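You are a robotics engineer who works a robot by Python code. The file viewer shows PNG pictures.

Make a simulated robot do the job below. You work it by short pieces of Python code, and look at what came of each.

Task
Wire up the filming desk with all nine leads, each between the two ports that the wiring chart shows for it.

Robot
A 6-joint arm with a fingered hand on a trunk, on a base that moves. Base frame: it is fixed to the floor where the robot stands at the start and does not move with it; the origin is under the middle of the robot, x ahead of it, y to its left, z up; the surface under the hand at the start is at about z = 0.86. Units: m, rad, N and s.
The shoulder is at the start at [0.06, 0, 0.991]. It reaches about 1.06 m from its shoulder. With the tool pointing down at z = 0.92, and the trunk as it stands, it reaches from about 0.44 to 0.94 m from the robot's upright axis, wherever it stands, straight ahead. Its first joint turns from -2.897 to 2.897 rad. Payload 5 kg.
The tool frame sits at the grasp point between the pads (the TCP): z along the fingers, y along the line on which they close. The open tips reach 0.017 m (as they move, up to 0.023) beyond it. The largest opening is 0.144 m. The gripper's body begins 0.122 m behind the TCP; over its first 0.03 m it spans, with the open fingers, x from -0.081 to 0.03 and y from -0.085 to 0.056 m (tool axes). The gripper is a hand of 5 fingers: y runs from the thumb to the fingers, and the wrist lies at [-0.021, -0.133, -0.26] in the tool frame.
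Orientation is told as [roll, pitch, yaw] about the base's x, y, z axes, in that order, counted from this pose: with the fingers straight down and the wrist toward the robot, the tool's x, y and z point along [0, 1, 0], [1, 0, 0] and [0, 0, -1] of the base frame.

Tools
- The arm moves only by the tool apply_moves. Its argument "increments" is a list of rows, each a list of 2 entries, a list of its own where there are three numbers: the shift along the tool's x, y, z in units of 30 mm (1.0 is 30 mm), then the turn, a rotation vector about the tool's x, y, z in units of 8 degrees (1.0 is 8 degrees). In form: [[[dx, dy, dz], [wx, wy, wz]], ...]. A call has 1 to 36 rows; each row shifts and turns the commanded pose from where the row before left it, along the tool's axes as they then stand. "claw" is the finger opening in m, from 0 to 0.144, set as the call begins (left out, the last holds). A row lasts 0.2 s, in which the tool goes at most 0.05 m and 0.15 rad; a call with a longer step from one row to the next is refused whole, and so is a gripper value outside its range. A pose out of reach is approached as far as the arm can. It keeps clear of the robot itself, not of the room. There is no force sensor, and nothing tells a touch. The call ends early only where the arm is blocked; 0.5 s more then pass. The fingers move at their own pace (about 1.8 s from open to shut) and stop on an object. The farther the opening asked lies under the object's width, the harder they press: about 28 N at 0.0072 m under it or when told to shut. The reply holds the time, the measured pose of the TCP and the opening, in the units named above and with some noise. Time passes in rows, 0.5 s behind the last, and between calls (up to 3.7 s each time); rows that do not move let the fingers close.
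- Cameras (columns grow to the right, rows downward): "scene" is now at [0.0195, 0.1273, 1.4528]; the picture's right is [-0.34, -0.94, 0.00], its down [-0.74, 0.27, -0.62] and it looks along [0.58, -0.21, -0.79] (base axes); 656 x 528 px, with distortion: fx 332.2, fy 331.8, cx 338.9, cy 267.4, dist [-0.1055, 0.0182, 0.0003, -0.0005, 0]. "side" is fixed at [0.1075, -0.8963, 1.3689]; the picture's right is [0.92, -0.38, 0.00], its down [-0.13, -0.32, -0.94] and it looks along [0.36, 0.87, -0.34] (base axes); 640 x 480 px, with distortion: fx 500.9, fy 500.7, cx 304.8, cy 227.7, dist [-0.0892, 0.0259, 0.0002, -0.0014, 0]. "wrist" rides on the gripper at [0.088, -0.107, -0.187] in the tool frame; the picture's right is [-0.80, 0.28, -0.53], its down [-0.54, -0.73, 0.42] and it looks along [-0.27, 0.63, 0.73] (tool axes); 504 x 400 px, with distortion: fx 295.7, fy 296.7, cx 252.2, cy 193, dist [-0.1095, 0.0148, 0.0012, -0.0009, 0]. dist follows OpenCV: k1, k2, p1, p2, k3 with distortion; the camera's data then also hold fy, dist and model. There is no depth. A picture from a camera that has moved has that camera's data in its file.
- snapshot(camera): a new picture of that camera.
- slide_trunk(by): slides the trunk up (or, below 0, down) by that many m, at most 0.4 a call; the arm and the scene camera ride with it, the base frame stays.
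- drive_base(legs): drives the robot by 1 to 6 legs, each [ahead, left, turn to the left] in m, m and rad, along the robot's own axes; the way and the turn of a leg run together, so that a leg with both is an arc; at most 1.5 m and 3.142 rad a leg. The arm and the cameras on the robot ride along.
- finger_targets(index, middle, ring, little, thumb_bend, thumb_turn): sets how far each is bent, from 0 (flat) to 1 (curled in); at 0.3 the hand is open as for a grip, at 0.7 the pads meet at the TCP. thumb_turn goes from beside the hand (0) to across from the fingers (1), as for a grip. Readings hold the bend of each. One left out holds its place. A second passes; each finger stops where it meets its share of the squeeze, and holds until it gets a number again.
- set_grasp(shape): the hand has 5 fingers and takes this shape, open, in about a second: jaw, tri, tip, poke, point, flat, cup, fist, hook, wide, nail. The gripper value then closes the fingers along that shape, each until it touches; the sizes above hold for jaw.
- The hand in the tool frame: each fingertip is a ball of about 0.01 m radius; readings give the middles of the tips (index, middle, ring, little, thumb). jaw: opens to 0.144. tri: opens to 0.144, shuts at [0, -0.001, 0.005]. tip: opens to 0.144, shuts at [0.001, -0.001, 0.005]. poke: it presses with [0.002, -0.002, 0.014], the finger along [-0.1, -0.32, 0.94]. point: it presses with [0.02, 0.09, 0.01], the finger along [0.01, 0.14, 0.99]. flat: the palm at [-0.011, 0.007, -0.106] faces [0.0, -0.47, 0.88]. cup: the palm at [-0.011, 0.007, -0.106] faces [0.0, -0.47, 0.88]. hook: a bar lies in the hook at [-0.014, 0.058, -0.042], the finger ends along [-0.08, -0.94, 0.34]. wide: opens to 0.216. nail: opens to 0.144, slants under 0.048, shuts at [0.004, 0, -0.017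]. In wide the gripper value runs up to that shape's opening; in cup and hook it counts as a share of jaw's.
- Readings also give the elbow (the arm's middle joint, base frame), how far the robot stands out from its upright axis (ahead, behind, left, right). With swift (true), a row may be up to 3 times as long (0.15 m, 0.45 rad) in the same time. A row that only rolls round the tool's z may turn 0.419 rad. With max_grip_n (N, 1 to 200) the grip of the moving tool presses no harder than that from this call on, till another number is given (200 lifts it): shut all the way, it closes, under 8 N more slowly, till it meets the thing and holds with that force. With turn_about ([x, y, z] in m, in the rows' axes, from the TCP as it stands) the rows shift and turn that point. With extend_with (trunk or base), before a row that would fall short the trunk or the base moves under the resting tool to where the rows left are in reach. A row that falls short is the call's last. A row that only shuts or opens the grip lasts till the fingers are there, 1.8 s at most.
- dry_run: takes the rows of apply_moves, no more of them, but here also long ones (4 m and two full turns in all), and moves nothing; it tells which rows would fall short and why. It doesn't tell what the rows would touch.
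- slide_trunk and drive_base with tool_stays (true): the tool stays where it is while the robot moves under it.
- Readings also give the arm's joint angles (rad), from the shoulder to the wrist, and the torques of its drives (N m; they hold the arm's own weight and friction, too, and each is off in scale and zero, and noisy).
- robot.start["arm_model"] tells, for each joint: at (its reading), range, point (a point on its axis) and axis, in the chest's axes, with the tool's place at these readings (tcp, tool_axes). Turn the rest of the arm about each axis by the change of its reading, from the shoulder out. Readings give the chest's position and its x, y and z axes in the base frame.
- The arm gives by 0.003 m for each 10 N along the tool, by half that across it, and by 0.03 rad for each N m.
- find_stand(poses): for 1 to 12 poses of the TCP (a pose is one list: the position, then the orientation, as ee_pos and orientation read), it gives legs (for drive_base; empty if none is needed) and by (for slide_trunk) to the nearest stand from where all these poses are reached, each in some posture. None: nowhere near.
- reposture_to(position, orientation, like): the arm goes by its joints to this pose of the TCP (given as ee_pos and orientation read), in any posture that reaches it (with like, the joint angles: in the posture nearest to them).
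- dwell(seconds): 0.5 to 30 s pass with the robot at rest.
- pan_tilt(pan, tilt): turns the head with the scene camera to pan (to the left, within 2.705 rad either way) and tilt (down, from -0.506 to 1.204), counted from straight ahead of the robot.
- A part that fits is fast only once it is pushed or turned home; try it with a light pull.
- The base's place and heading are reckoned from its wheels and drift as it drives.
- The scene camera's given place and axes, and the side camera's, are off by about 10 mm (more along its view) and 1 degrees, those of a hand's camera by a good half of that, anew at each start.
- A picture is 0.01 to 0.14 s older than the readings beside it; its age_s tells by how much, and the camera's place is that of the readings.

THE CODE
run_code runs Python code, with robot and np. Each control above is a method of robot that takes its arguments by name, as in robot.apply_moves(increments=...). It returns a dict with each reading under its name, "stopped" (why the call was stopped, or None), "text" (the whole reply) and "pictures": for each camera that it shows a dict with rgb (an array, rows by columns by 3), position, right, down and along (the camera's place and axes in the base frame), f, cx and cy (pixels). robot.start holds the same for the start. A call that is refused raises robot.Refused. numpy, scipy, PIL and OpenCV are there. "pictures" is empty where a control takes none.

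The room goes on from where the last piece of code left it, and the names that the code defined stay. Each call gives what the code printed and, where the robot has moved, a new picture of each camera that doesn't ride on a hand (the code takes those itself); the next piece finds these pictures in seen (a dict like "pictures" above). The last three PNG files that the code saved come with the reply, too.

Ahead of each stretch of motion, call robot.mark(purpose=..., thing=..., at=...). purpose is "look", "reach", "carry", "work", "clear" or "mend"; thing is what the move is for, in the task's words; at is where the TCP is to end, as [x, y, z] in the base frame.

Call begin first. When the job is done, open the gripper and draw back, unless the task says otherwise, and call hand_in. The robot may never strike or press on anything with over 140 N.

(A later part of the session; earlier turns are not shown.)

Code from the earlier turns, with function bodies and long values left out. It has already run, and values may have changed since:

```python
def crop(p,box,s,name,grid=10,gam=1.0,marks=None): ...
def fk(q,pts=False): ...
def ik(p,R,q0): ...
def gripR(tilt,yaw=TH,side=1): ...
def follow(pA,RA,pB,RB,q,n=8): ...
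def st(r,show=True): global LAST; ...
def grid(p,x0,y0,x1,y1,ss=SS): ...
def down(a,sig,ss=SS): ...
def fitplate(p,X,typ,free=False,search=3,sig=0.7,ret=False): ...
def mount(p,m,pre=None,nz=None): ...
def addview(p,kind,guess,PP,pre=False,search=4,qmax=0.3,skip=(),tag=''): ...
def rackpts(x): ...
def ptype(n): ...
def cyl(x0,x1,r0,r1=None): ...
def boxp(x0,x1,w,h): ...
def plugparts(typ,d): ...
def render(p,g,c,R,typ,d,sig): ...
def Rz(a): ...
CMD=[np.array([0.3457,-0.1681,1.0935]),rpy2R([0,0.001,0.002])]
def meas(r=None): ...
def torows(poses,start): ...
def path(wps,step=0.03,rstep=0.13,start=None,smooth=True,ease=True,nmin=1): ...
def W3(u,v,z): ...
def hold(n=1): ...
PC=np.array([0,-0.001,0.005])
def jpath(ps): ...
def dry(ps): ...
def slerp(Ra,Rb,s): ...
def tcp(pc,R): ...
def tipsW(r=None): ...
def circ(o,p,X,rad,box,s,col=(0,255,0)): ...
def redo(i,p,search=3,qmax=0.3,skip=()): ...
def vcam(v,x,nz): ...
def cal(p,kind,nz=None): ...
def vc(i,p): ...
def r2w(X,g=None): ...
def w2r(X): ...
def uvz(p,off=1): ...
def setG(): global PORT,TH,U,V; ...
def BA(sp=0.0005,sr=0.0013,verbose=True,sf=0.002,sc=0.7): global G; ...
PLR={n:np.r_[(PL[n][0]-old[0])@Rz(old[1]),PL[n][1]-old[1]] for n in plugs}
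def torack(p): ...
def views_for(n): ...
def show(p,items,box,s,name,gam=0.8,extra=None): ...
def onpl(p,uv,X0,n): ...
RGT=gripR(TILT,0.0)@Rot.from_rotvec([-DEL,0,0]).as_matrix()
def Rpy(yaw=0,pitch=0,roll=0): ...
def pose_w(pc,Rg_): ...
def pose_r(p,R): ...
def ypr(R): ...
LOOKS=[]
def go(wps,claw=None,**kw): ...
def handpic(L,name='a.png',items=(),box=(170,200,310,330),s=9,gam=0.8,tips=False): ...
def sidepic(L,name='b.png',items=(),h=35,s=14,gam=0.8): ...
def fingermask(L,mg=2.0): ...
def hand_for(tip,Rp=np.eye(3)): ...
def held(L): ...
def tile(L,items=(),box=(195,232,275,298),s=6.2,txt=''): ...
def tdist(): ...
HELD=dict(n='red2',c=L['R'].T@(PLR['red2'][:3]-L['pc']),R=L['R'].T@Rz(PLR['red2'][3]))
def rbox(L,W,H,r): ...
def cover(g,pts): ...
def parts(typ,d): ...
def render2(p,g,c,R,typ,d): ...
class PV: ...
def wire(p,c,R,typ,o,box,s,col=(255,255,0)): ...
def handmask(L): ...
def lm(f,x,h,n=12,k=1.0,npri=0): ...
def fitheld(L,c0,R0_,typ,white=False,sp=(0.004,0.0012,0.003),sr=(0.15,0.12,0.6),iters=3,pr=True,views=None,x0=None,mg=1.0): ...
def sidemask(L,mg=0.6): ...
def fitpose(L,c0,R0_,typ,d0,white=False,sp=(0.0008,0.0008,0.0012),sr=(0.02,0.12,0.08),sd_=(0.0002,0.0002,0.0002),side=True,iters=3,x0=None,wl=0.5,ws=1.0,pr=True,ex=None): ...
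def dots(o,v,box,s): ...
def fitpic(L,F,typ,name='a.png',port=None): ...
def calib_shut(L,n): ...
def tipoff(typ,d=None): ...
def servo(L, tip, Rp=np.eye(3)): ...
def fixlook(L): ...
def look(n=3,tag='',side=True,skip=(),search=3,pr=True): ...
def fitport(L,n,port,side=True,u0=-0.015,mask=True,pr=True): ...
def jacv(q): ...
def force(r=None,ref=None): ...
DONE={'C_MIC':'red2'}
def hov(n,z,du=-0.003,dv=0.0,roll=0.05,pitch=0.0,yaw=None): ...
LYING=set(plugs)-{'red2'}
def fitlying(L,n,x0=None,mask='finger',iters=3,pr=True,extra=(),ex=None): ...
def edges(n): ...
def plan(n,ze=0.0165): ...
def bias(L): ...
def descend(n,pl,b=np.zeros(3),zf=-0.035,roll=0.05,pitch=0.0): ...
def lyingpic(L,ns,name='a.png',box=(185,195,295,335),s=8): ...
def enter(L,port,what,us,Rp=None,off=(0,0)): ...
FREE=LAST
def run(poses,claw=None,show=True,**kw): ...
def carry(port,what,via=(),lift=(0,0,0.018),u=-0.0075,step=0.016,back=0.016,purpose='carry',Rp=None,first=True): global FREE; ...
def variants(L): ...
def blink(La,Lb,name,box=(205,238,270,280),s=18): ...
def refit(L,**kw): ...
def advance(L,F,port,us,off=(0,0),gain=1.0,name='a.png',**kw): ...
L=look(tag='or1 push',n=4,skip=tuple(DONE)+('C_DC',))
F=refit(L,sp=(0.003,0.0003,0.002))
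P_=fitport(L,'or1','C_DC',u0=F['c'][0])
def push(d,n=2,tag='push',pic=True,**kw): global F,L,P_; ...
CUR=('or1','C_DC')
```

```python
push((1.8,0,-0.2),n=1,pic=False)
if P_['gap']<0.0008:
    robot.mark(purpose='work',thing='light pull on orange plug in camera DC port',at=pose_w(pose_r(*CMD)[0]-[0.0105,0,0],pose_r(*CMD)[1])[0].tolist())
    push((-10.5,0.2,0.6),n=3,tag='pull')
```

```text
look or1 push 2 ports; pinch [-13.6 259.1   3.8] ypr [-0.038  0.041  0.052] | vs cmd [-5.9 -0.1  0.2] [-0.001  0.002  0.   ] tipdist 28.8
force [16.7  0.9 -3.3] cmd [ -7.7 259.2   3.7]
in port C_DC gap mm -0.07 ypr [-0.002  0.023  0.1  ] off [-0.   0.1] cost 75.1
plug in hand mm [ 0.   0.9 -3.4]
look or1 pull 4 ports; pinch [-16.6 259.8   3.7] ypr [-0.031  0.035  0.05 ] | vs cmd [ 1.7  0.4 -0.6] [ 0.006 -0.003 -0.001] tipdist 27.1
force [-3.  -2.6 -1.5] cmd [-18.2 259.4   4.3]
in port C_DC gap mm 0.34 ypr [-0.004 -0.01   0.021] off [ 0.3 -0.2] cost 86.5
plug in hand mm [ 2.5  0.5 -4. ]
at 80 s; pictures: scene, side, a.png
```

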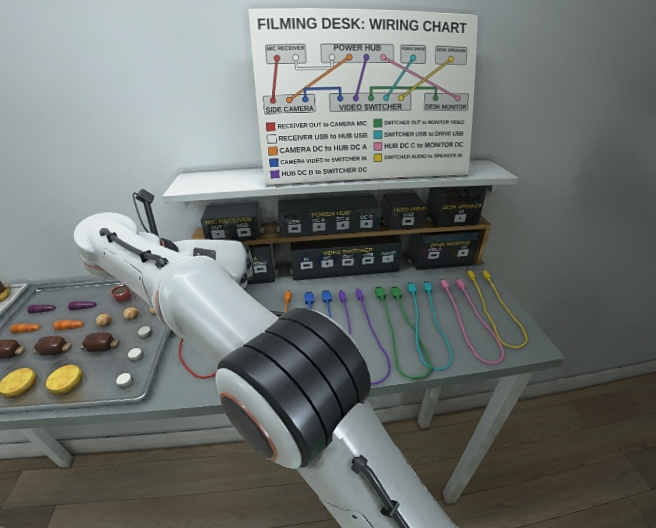

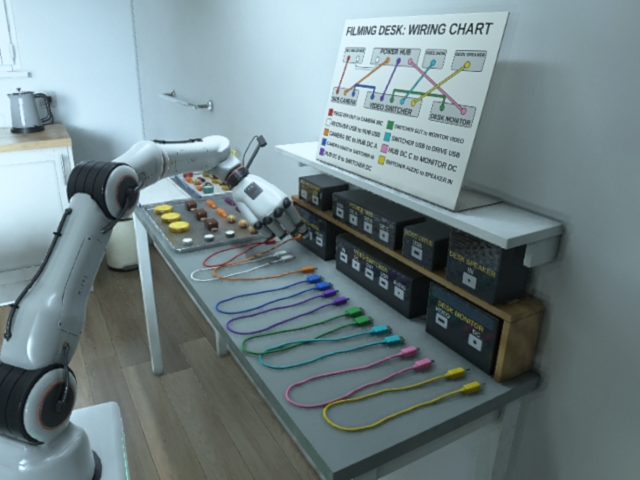

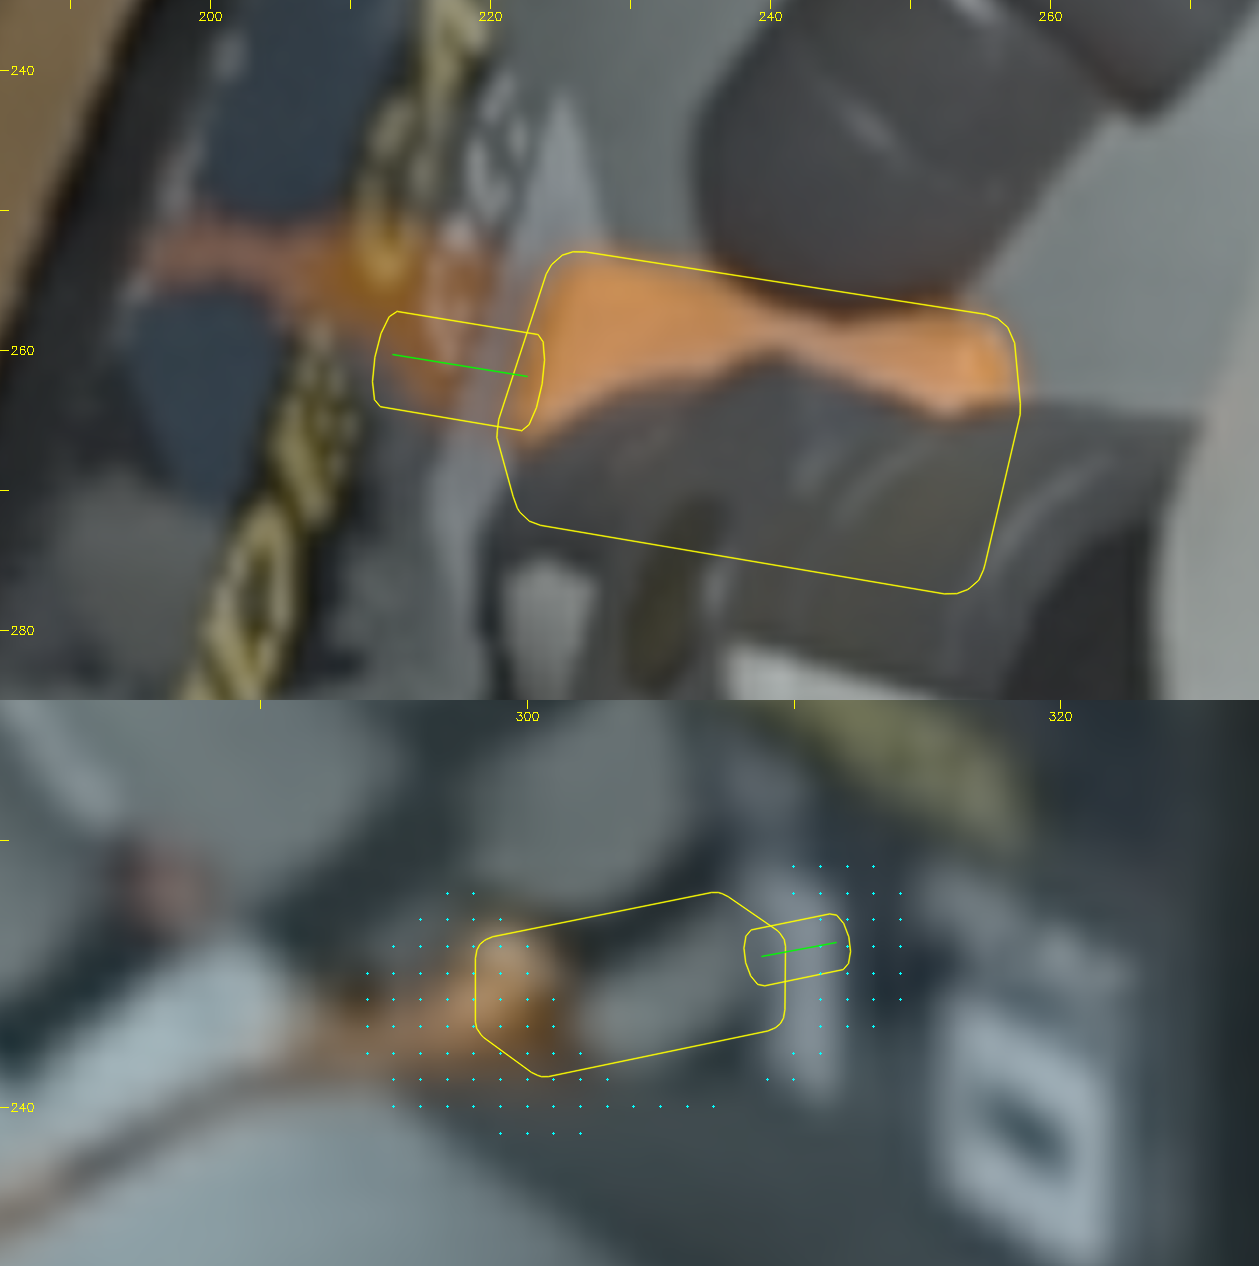

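```python
DONE['C_DC']='or1'
def release_to(n,what,via=(),z=-0.014,claw=0.021,claw2=None,up=0.022,back=0.012,pitch=0.02,step=0.02,others=(),**hk):
    global L,FREE
    cp,cR=pose_r(*CMD);port=CUR[1];DONE[port]=CUR[0];HELD.clear()
    p1=cp+[-back,0,up]
    robot.mark(purpose='clear',thing='let go of the plug in '+port,at=pose_w(p1,cR)[0].tolist())
    run([pose_w(cp+[0.001,0,0],cR)],claw=claw,show=False,max_grip_n=20)
    H=hov(n,z,pitch=pitch,**hk)
    robot.mark(purpose='reach',thing=what,at=pose_w(*H)[0].tolist())
    W=[(p1,cR)]+[(np.array(p),slerp(cR,H[1],(i+1)/(len(via)+1))) for i,p in enumerate(via)]+[H]
    ps=path([pose_w(*w) for w in W],step=step)
    for i in range(0,len(ps),36): run(ps[i:i+36],claw=claw2)
    FREE=LAST
    L=look(tag=n+' hover',n=4,skip=tuple(DONE))
    for k in (n,)+tuple(others): PLR[k]=fitlying(L,k)
    lyingpic(L,(n,)+tuple(others));return L
pl=plan('bl1');print(pl, LYING)
```

```text
bl1 neighbours {1: (np.float64(0.04080184380529662), 0.012, 'or2'), -1: (np.float64(0.029019341432940656), 0.0104, 'bl2')} push mm thumb/index -1.1 8.2 entry slack 9.7 1.8
{'entry': (np.float64(0.000824178171525549), np.float64(0.039359019219819734)), 'spread': (np.float64(-0.0027547619047619057), np.float64(0.05220952380952382)), 'final': (0.0011500000000000017, 0.0444), 'z': -0.028499999999999998, 'need': (np.float64(-0.0011228964368755617), np.float64(0.008202087138487916))} {'bl2', 'ye2', 'ye1', 'bl1', 'pu1', 'te1', 'gr1', 'pi2', 'or2', 'wh2', 'pu2', 'gr2', 'pi1', 'te2', 'red1', 'wh1'}
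at 80 s; pictures: none, as the robot has not moved
```

```python
L=release_to('bl1','blue lead, left plug',via=[(-0.055,0.20,0.025),(-0.075,0.125,0.005)],claw=0.0205,others=('bl2','or2'))
print(plan('bl1'))
```

```text
t 84.3 stop None uvz [-0.0837  0.0999 -0.0116] err mm [-0.3 -0.2 -1.4] rot [ 0.005  0.001 -0.002] w 0.0203 
   tips [0.0011, 0.0218, 0.0061] [-0.0001, -0.0217, 0.0042] tau [1.27, -21.74, -0.26, -12.07, -2.51, -0.31, 0.03] chestz 0.8606
look bl1 hover 11 ports; pinch [-80.1 101.1 -15.7] ypr [0.009 0.022 0.053] | vs cmd [-0.   0.1 -1.7] [-0.002  0.002  0.003] tipdist 43.6
lying bl1 [-77.  101.6 -38.7] 0.003 moved [ 0.11  0.64 -0.01] cost/n 1.3
lying bl2 [-76.6  62.  -38.7] -0.05 moved [ 0.42  0.89 -0.06] cost/n 1.4
lying or2 [-64.9 149.4 -37.8] -0.119 moved [ 0.83  0.36 -0.15] cost/n 1.9
bl1 neighbours {1: (np.float64(0.04222463089597292), 0.012, 'or2'), -1: (np.float64(0.02807460055553916), 0.0104, 'bl2')} push mm thumb/index -2.5 9.1 entry slack 11.1 0.9
{'entry': (np.float64(0.000824178171525549), np.float64(0.039359019219819734)), 'spread': (np.float64(-0.0027547619047619057), np.float64(0.05220952380952382)), 'final': (0.0011500000000000017, 0.0444), 'z': -0.028499999999999998, 'need': (np.float64(-0.0025456835275518633), np.float64(0.00914682801588941))}
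at 84 s; pictures: scene, side, a.png
```

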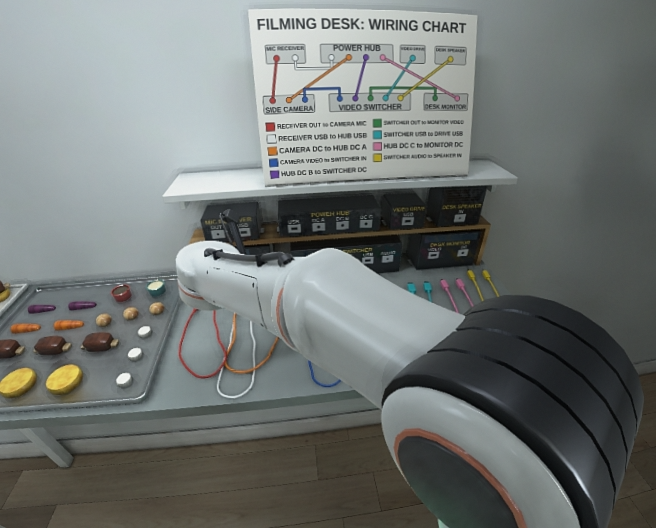

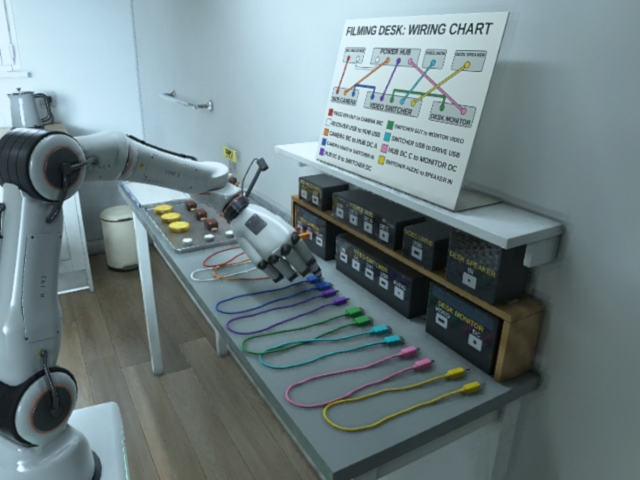

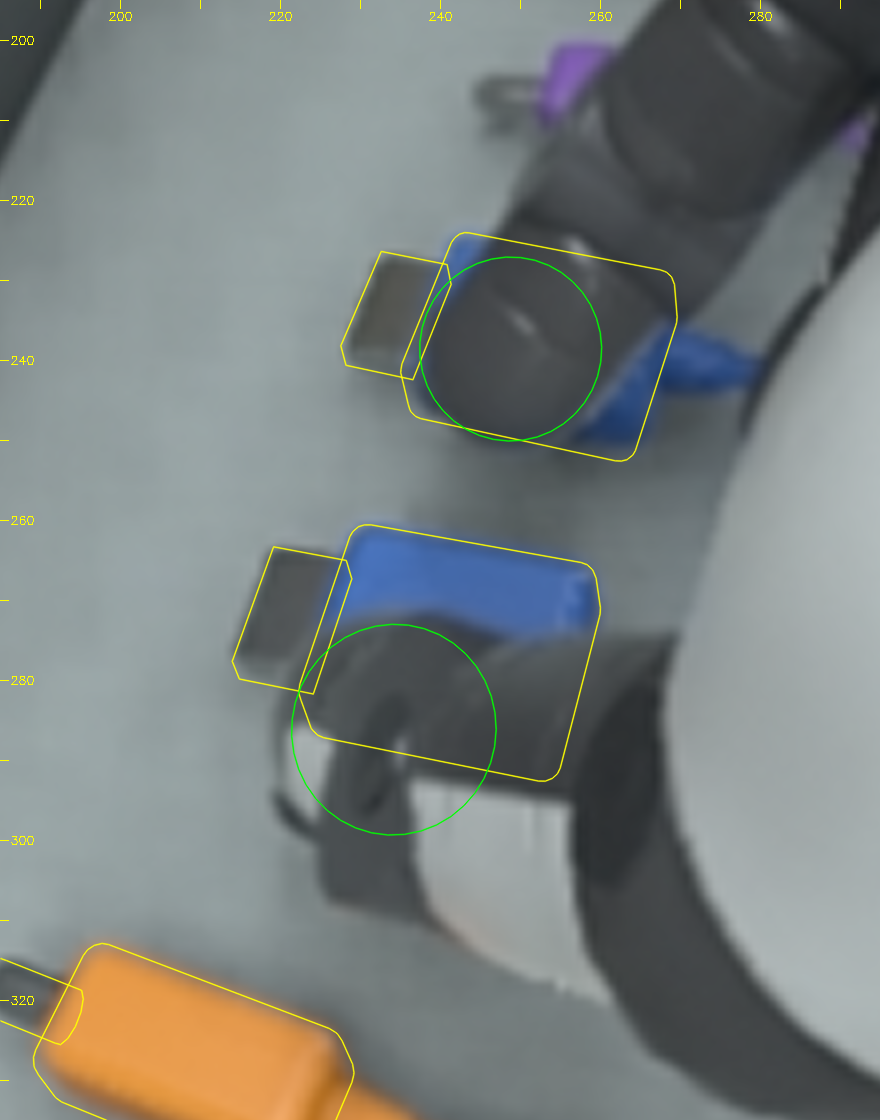

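```python
def descend2(n,pl,cur,b=np.zeros(3),zf=-0.035,roll=0.05,pitch=0.0,du=-0.003):
    # like descend, but enters with the opening that the hand already has (cur = distance of the tips)
    E=edges(n);ex=cur-pl['entry'][1];sg=0.5 if E[1][0]>E[-1][0]+0.004 else (-0.5 if E[-1][0]>E[1][0]+0.004 else 0)
    k=dict(roll=roll,pitch=pitch,du=du)
    robot.mark(purpose='reach',thing=NAME[n],at=pose_w(*hov(n,zf,dv=pl['final'][0],**k))[0].tolist())
    if max(pl['need'])>0:
        A=hov(n,pl['z'],dv=pl['entry'][0]+sg*ex,**k);go([(A[0]+b,A[1])],step=0.007)
        B=hov(n,pl['z'],dv=pl['spread'][0],**k);go([(B[0]+b,B[1])],claw=pl['spread'][1]-0.0215,step=0.004,max_grip_n=20)
        C=hov(n,zf,dv=pl['final'][0],**k);go([(C[0]+b*[1,1,0],C[1])],claw=pl['final'][1]-0.0195,step=0.0035,max_grip_n=20)
    else:
        C=hov(n,zf,dv=pl['final'][0],**k);go([(C[0]+b*[1,1,0],C[1])],step=0.007)
NAME={}
for k,c in dict(red='red',wh='white',or_='orange',bl='blue',pu='purple',gr='green',te='teal',pi='pink',ye='yellow').items():
    for i,s in((1,'left'),(2,'right')): NAME[k.strip('_')+str(i)]=f'{c} lead, {s} plug'
pl=plan('bl1');descend2('bl1',pl,0.0425,b=np.array([0,0,0.0005]))
L=look(tag='bl1 open',n=3,skip=tuple(DONE));print(force())
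for k in('bl1','bl2'): PLR[k]=fitlying(L,k,x0=PLR[k]+[0,-0.008*(k=='bl2'),0,0])
lyingpic(L,('bl1','bl2','or2'));print((L['tips']*1000).round(1))
```

```text
bl1 neighbours {1: (np.float64(0.04222463089597292), 0.012, 'or2'), -1: (np.float64(0.02807460055553916), 0.0104, 'bl2')} push mm thumb/index -2.5 9.1 entry slack 11.1 0.9
t 85.3 stop None uvz [-0.0851  0.1031 -0.0257] err mm [-1.8 -0.1 -1.4] rot [-0.003  0.001 -0.003] w 0.0203 
   tips [0.0011, 0.0218, 0.0061] [-0.0001, -0.0217, 0.0042] tau [0.65, -21.79, -0.25, -11.88, -2.38, -0.12, -0.06] chestz 0.8606
t 85.9 stop None uvz [-0.0843  0.0983 -0.0239] err mm [-1.   0.2  0.4] rot [-0.001  0.002 -0.003] w 0.0282 
   tips [0.0, 0.0237, 0.0065] [0.0, -0.0269, 0.0048] tau [0.67, -21.38, -0.2, -12.0, -2.39, -0.27, -0.07] chestz 0.8606
t 87.0 stop None uvz [-0.084   0.1023 -0.0295] err mm [-0.7  0.3  1.8] rot [-0.001 -0.001 -0.004] w 0.0222 
   tips [0.0001, 0.0226, 0.0058] [0.0004, -0.0213, 0.0041] tau [-0.44, -17.64, -0.37, -10.8, -1.56, -0.32, -0.28] chestz 0.8606
look bl1 open 11 ports; pinch [-79.6 102.6 -33.6] ypr [-0.    -0.     0.048] | vs cmd [ 0.3 -0.2  1.4] [-0.004 -0.    -0.002] tipdist 43.9
[-1.   2.2 -4. ]
lying bl1 [-76.9 101.2 -38.7] 0.029 moved [ 0.13 -0.46  0.03] cost/n 1.7
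lying bl2 [-76.8  55.6 -38.7] -0.004 moved [-0.19  1.62  0.05] cost/n 0.9
[[-80.3  79.  -33.8]
 [-78.9 122.9 -32.8]]
at 87 s; pictures: scene, side, a.png
```

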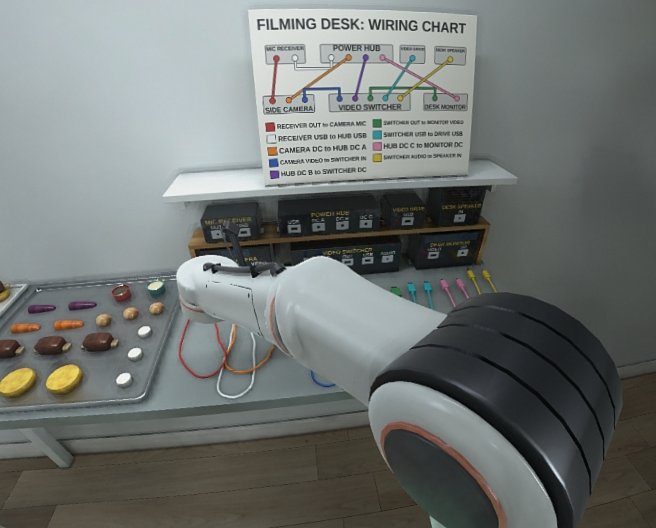

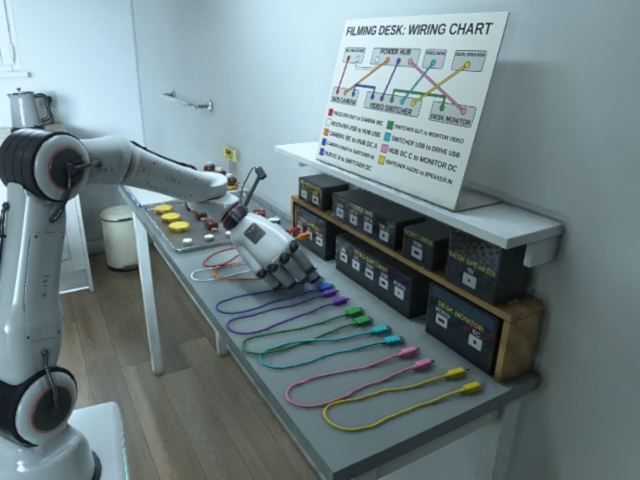

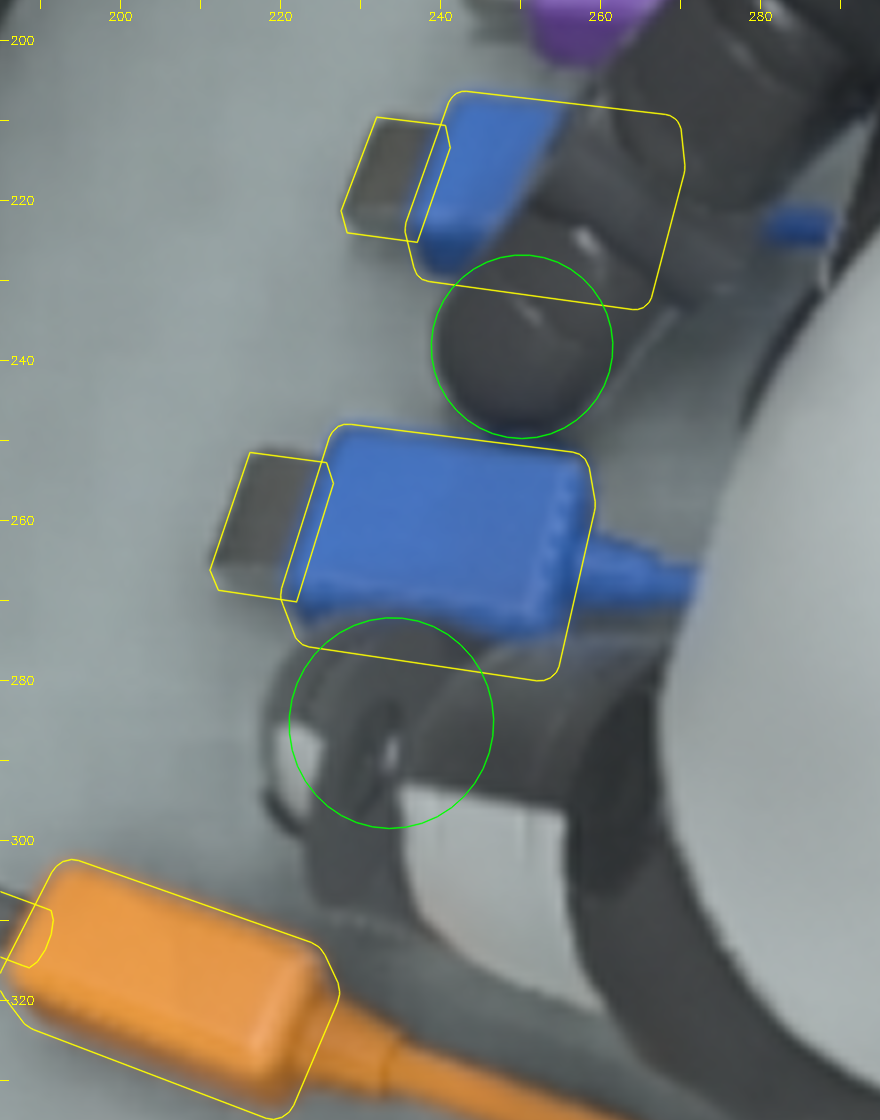

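```python
def shut(n,N=10,dz=-0.0007,dv=0.0):
    global L,F
    cp,cR=pose_r(*CMD)
    run([pose_w(cp+[0,dv,dz],cR)],claw=0.0,max_grip_n=N,show=False)
    L=look(tag=n+' shut',n=3,skip=tuple(DONE));print(force(),(L['tips']*1000).round(1).tolist())
    F=calib_shut(L,n);handpic(L,'a.png',items=[(F['c'],F['R'],ptype(n))],box=(195,215,285,305),s=10,gam=0.7,tips=True)
shut('bl1',dv=-0.0005)
```

```text
look bl1 shut 11 ports; pinch [-79.7 103.8 -33.4] ypr [ 0.002 -0.001  0.052] | vs cmd [0.3 1.5 2.3] [-0.001 -0.001  0.002] tipdist 39.0
[ 1.2 -1.8 -6.8] [[-79.5, 84.7, -32.9], [-77.8, 123.6, -32.1]]
fit c [-76.2 104.9 -38.7] ypr [0.028 0.    0.025] TIP [-54.2 105.5 -38.7] d [0.6 3.7 0. ] [-0.001  0.     0.025] [-0.3 -0.3 -0. ] cost 41.7 sd [0.14 0.18 0.05 0.01 0.   0.02]
in hand [ 3.5  0.9 -5.3] [ 0.025  0.003 -0.026]
at 88 s; pictures: scene, side, a.png
```

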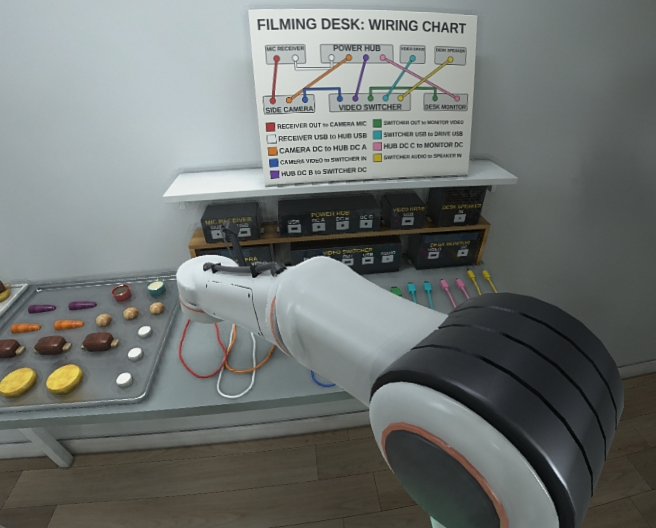

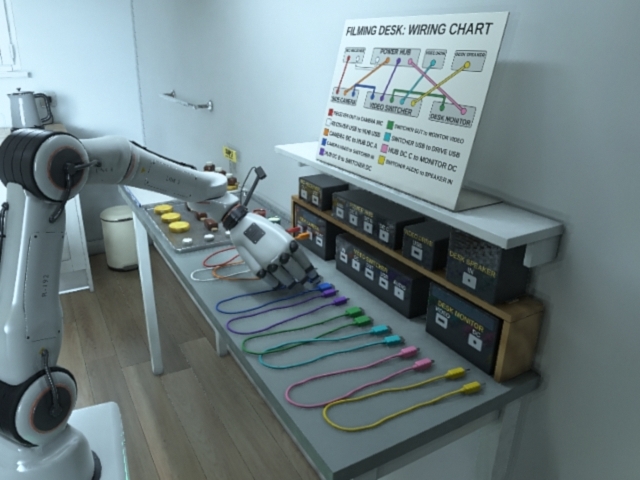

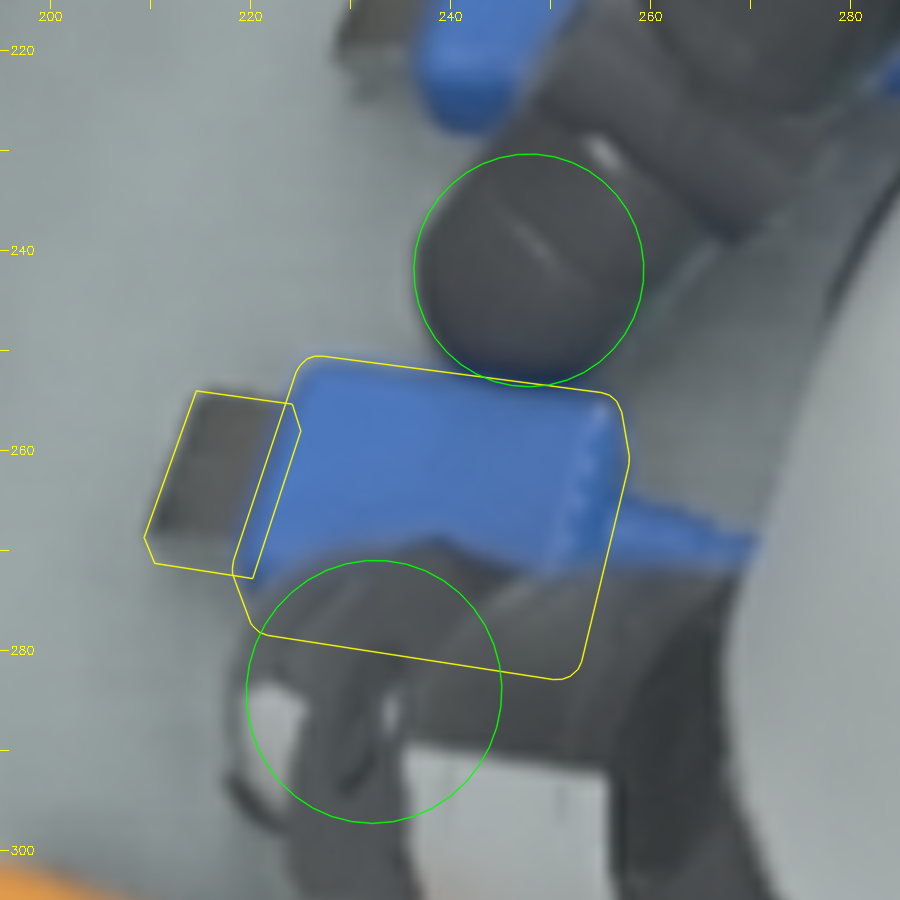

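```python
print(RGT.round(3),PC)
for i in (6,7,11,12,13,27,28,29,33,34,len(LOOKS)-2,len(LOOKS)-1):
    l=LOOKS[i];t=np.array(l['r']['fingertips'])[[0,4]];print(i,l['tag'],(l['pc']*1000).round(1),ypr(l['R']).round(3),(l['tips']*1000).round(1).tolist(),(t*1000).round(1).tolist(),l['r']['bend'])
S_=look(tag='side',n=8,pr=False)
sidepic(S_,'b.png',items=[(F['c'],F['R'],'vid')],h=45,s=14,gam=0.7)
```

```text
[[ 0.755 -0.051  0.654]
 [ 0.    -0.997 -0.078]
 [ 0.656  0.059 -0.752]] [ 0.    -0.001  0.005]
6 red2 open low [-77.1 303.5 -34.3] [ 0.021 -0.002  0.058] [[-76.2, 284.7, -34.3], [-75.8, 321.4, -31.5]] [[1.2, 17.8, 6.0], [2.5, -18.9, 3.4]] [0.65, 0.93, 0.95, 0.96, 0.66, 1.0]
7 red2 shut5 [-78.2 305.  -33.8] [ 0.022 -0.002  0.06 ] [[-76.0, 289.6, -34.3], [-76.1, 319.9, -32.7]] [[1.7, 14.3, 7.1], [1.9, -16.0, 5.3]] [0.66, 0.93, 0.95, 0.96, 0.68, 1.0]
11 red2 open 3 [-58.5 311.  -34.2] [ 0.007 -0.005  0.051] [[-58.4, 292.5, -34.0], [-56.8, 327.4, -32.3]] [[0.7, 17.4, 5.6], [2.0, -17.5, 4.1]] [0.65, 0.93, 0.95, 0.96, 0.65, 1.0]
12 shut8 [-58.7 311.9 -34.1] [ 0.008 -0.004  0.052] [[-57.4, 299.7, -33.0], [-56.9, 326.2, -32.1]] [[2.1, 11.1, 5.5], [2.3, -15.4, 4.2]] [0.69, 0.97, 0.98, 1.0, 0.67, 1.0]
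13 shut8 later [-58.7 311.8 -34.1] [ 0.008 -0.004  0.052] [[-57.4, 299.7, -33.0], [-56.9, 326.2, -32.1]] [[2.1, 11.1, 5.5], [2.3, -15.4, 4.2]] [0.69, 1.0, 1.0, 1.0, 0.67, 1.0]
27 or1 open [-69.1 189.9 -34.6] [0.041 0.002 0.049] [[-68.8, 173.1, -31.6], [-69.2, 204.0, -32.1]] [[2.2, 15.8, 3.2], [1.5, -15.1, 2.8]] [0.68, 0.95, 0.97, 0.98, 0.65, 1.0]
28 or1 open2 [-69.1 189.6 -34.7] [0.041 0.003 0.049] [[-68.7, 172.7, -32.2], [-69.5, 204.7, -31.9]] [[2.0, 15.9, 3.6], [1.6, -16.1, 2.4]] [0.67, 0.95, 0.97, 0.98, 0.65, 1.0]
29 or1 shut [-69.  190.  -34.7] [0.041 0.003 0.05 ] [[-67.5, 174.1, -33.3], [-69.2, 203.2, -31.8]] [[2.1, 14.9, 5.1], [1.7, -14.2, 2.5]] [0.67, 0.98, 0.99, 1.0, 0.66, 1.0]
33 or1 open3 [-26.8 260.5 -33.7] [0.152 0.039 0.056] [[-23.0, 239.8, -33.7], [-28.5, 281.4, -32.5]] [[1.3, 20.0, 6.2], [1.1, -22.0, 4.3]] [0.63, 0.93, 0.95, 0.96, 0.64, 1.0]
34 or1 shut2 [-26.3 260.8 -34.1] [0.152 0.038 0.055] [[-23.2, 247.7, -32.8], [-27.2, 276.2, -32.3]] [[2.1, 12.4, 5.1], [1.7, -16.4, 3.9]] [0.68, 0.97, 0.99, 1.0, 0.67, 1.0]
49 bl1 open [-79.6 102.6 -33.6] [-0.    -0.     0.048] [[-80.3, 79.0, -33.8], [-78.9, 122.9, -32.8]] [[0.1, 22.6, 5.8], [0.4, -21.3, 4.1]] [0.62, 0.93, 0.95, 0.96, 0.64, 1.0]
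50 bl1 shut [-79.7 103.8 -33.4] [ 0.002 -0.001  0.052] [[-79.5, 84.7, -32.9], [-77.8, 123.6, -32.1]] [[1.1, 18.1, 5.5], [1.7, -20.9, 4.5]] [0.64, 0.93, 0.95, 0.96, 0.66, 1.0]
at 88 s; pictures: b.png
```

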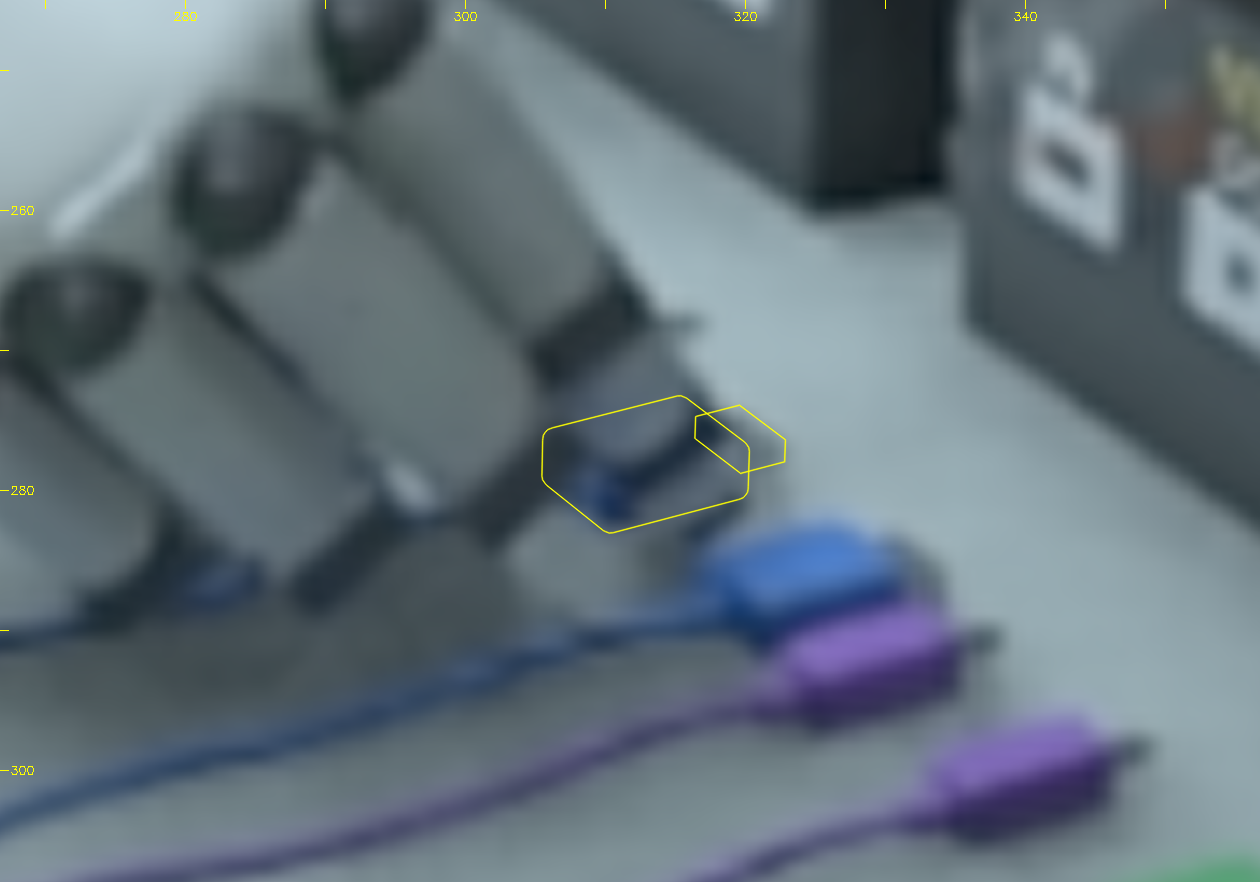

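```python
cp,cR=pose_r(*CMD);R2=cR@Rpy(0,0,0.05)
run([pose_w(cp+[0,0.0005,-0.0003],slerp(cR,R2,0.5)),pose_w(cp+[0,0.001,-0.0006],R2)],show=False)
L=look(tag='bl1 rolled',n=4,skip=tuple(DONE));print(force(),(L['tips']*1000).round(1).tolist())
PLR['bl1'][:2]=F['c'][:2]
F=calib_shut(L,'bl1');handpic(L,'a.png',items=[(F['c'],F['R'],'vid')],box=(195,215,285,305),s=10,gam=0.7,tips=True)
sidepic(L,'b.png',items=[(F['c'],F['R'],'vid')],h=45,s=14,gam=0.7)
```

```text
look bl1 rolled 9 ports; pinch [-79.4 103.2 -34.5] ypr [ 0.006 -0.002  0.094] | vs cmd [ 0.6 -0.   1.8] [ 0.003 -0.002 -0.006] tipdist 35.0
[-0.6  1.2 -6.2] [[-78.8, 86.1, -33.2], [-78.6, 121.1, -32.1]]
fit c [-76.6 105.  -38.7] ypr [ 0.02  -0.     0.016] TIP [-54.5 105.4 -38.7] d [-0.3 -0.   0. ] [-0.009 -0.     0.016] [-0.1 -0.7 -0. ] cost 40.1 sd [0.14 0.18 0.05 0.01 0.   0.02]
in hand [ 2.9  1.3 -4.4] [ 0.014  0.003 -0.078]
at 89 s; pictures: scene, side, a.png, b.png
```

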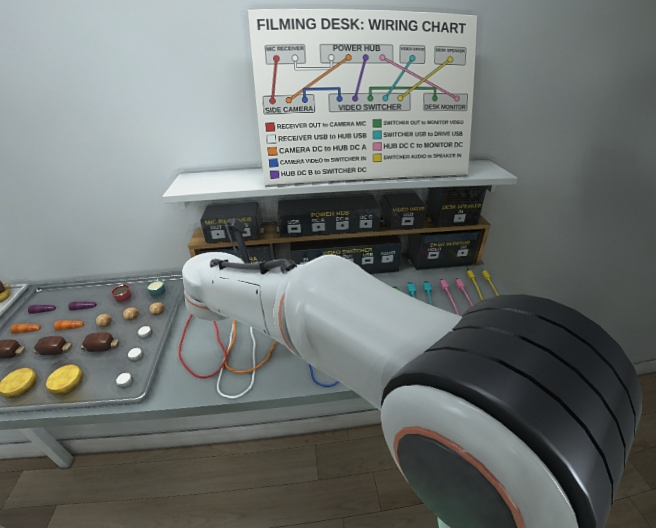

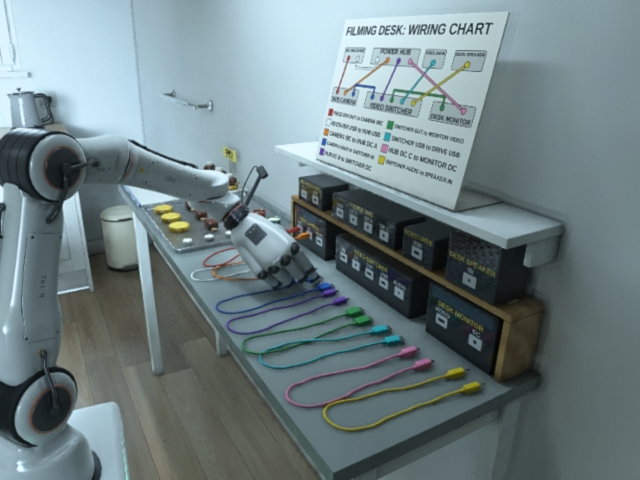

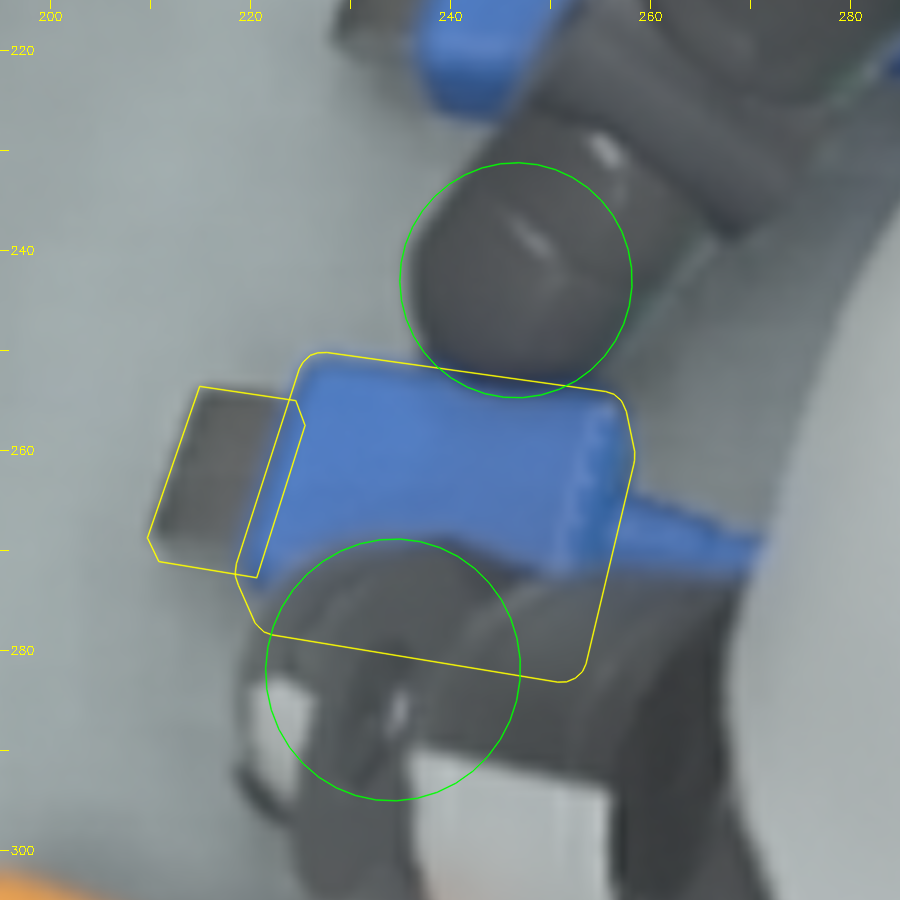

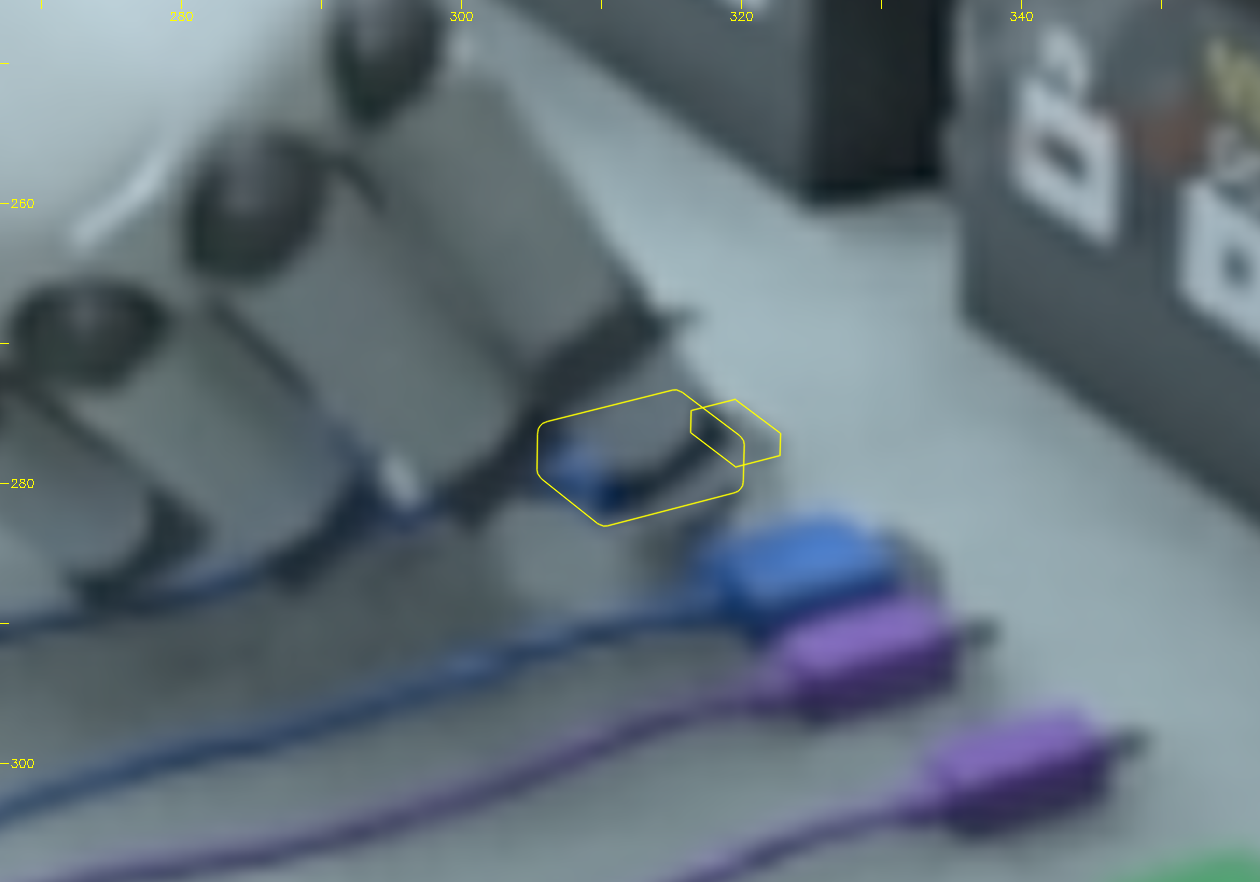

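```python
CUR=('bl1','C_VID')
PLR['bl2']=fitlying(L,'bl2')
L,F=carry('C_VID','blue lead plug to camera VIDEO port',via=[(-0.062,0.165,0.003)],u=-0.005)
print(HELD['c']*1000,ypr(HELD['R']))
crop(L['cam'],(180,225,280,305),12,'b.png',gam=0.7)
```

```text
lying bl2 [-76.7  55.7 -38.7] -0.008 moved [ 0.06  0.05 -0.  ] cost/n 0.9
t 92.3 stop None uvz [-0.0339  0.2077  0.0076] err mm [-0.6 -0.4 -1.3] rot [-0.002  0.003 -0.001] w 0.0138 
   tips [0.0008, 0.0181, 0.0064] [0.0019, -0.0197, 0.0047] tau [0.77, -27.98, -0.25, -12.13, -2.65, -0.83, 0.07] chestz 0.8606
look bl1 pre 8 ports; pinch [-29.4 208.6   3.7] ypr [-0.014  0.001  0.076] | vs cmd [ 0.6 -0.4 -1.5] [-0.     0.003 -0.002] tipdist 37.9
fit c [-26.7 210.3   0.1] ypr [0.007 0.005 0.039] TIP [ -4.8 210.4   0. ] d [-0.2 -0.1  0.8] [0.007 0.002 0.041] [-0.4 -0.1 -0. ] cost 33.0 sd [0.24 0.24 0.52 0.01 0.02 0.03]
[ 2.6971  1.4465 -3.639 ] [ 0.0208  0.0057 -0.0371]
at 92 s; pictures: scene, side, a.png, b.png
```

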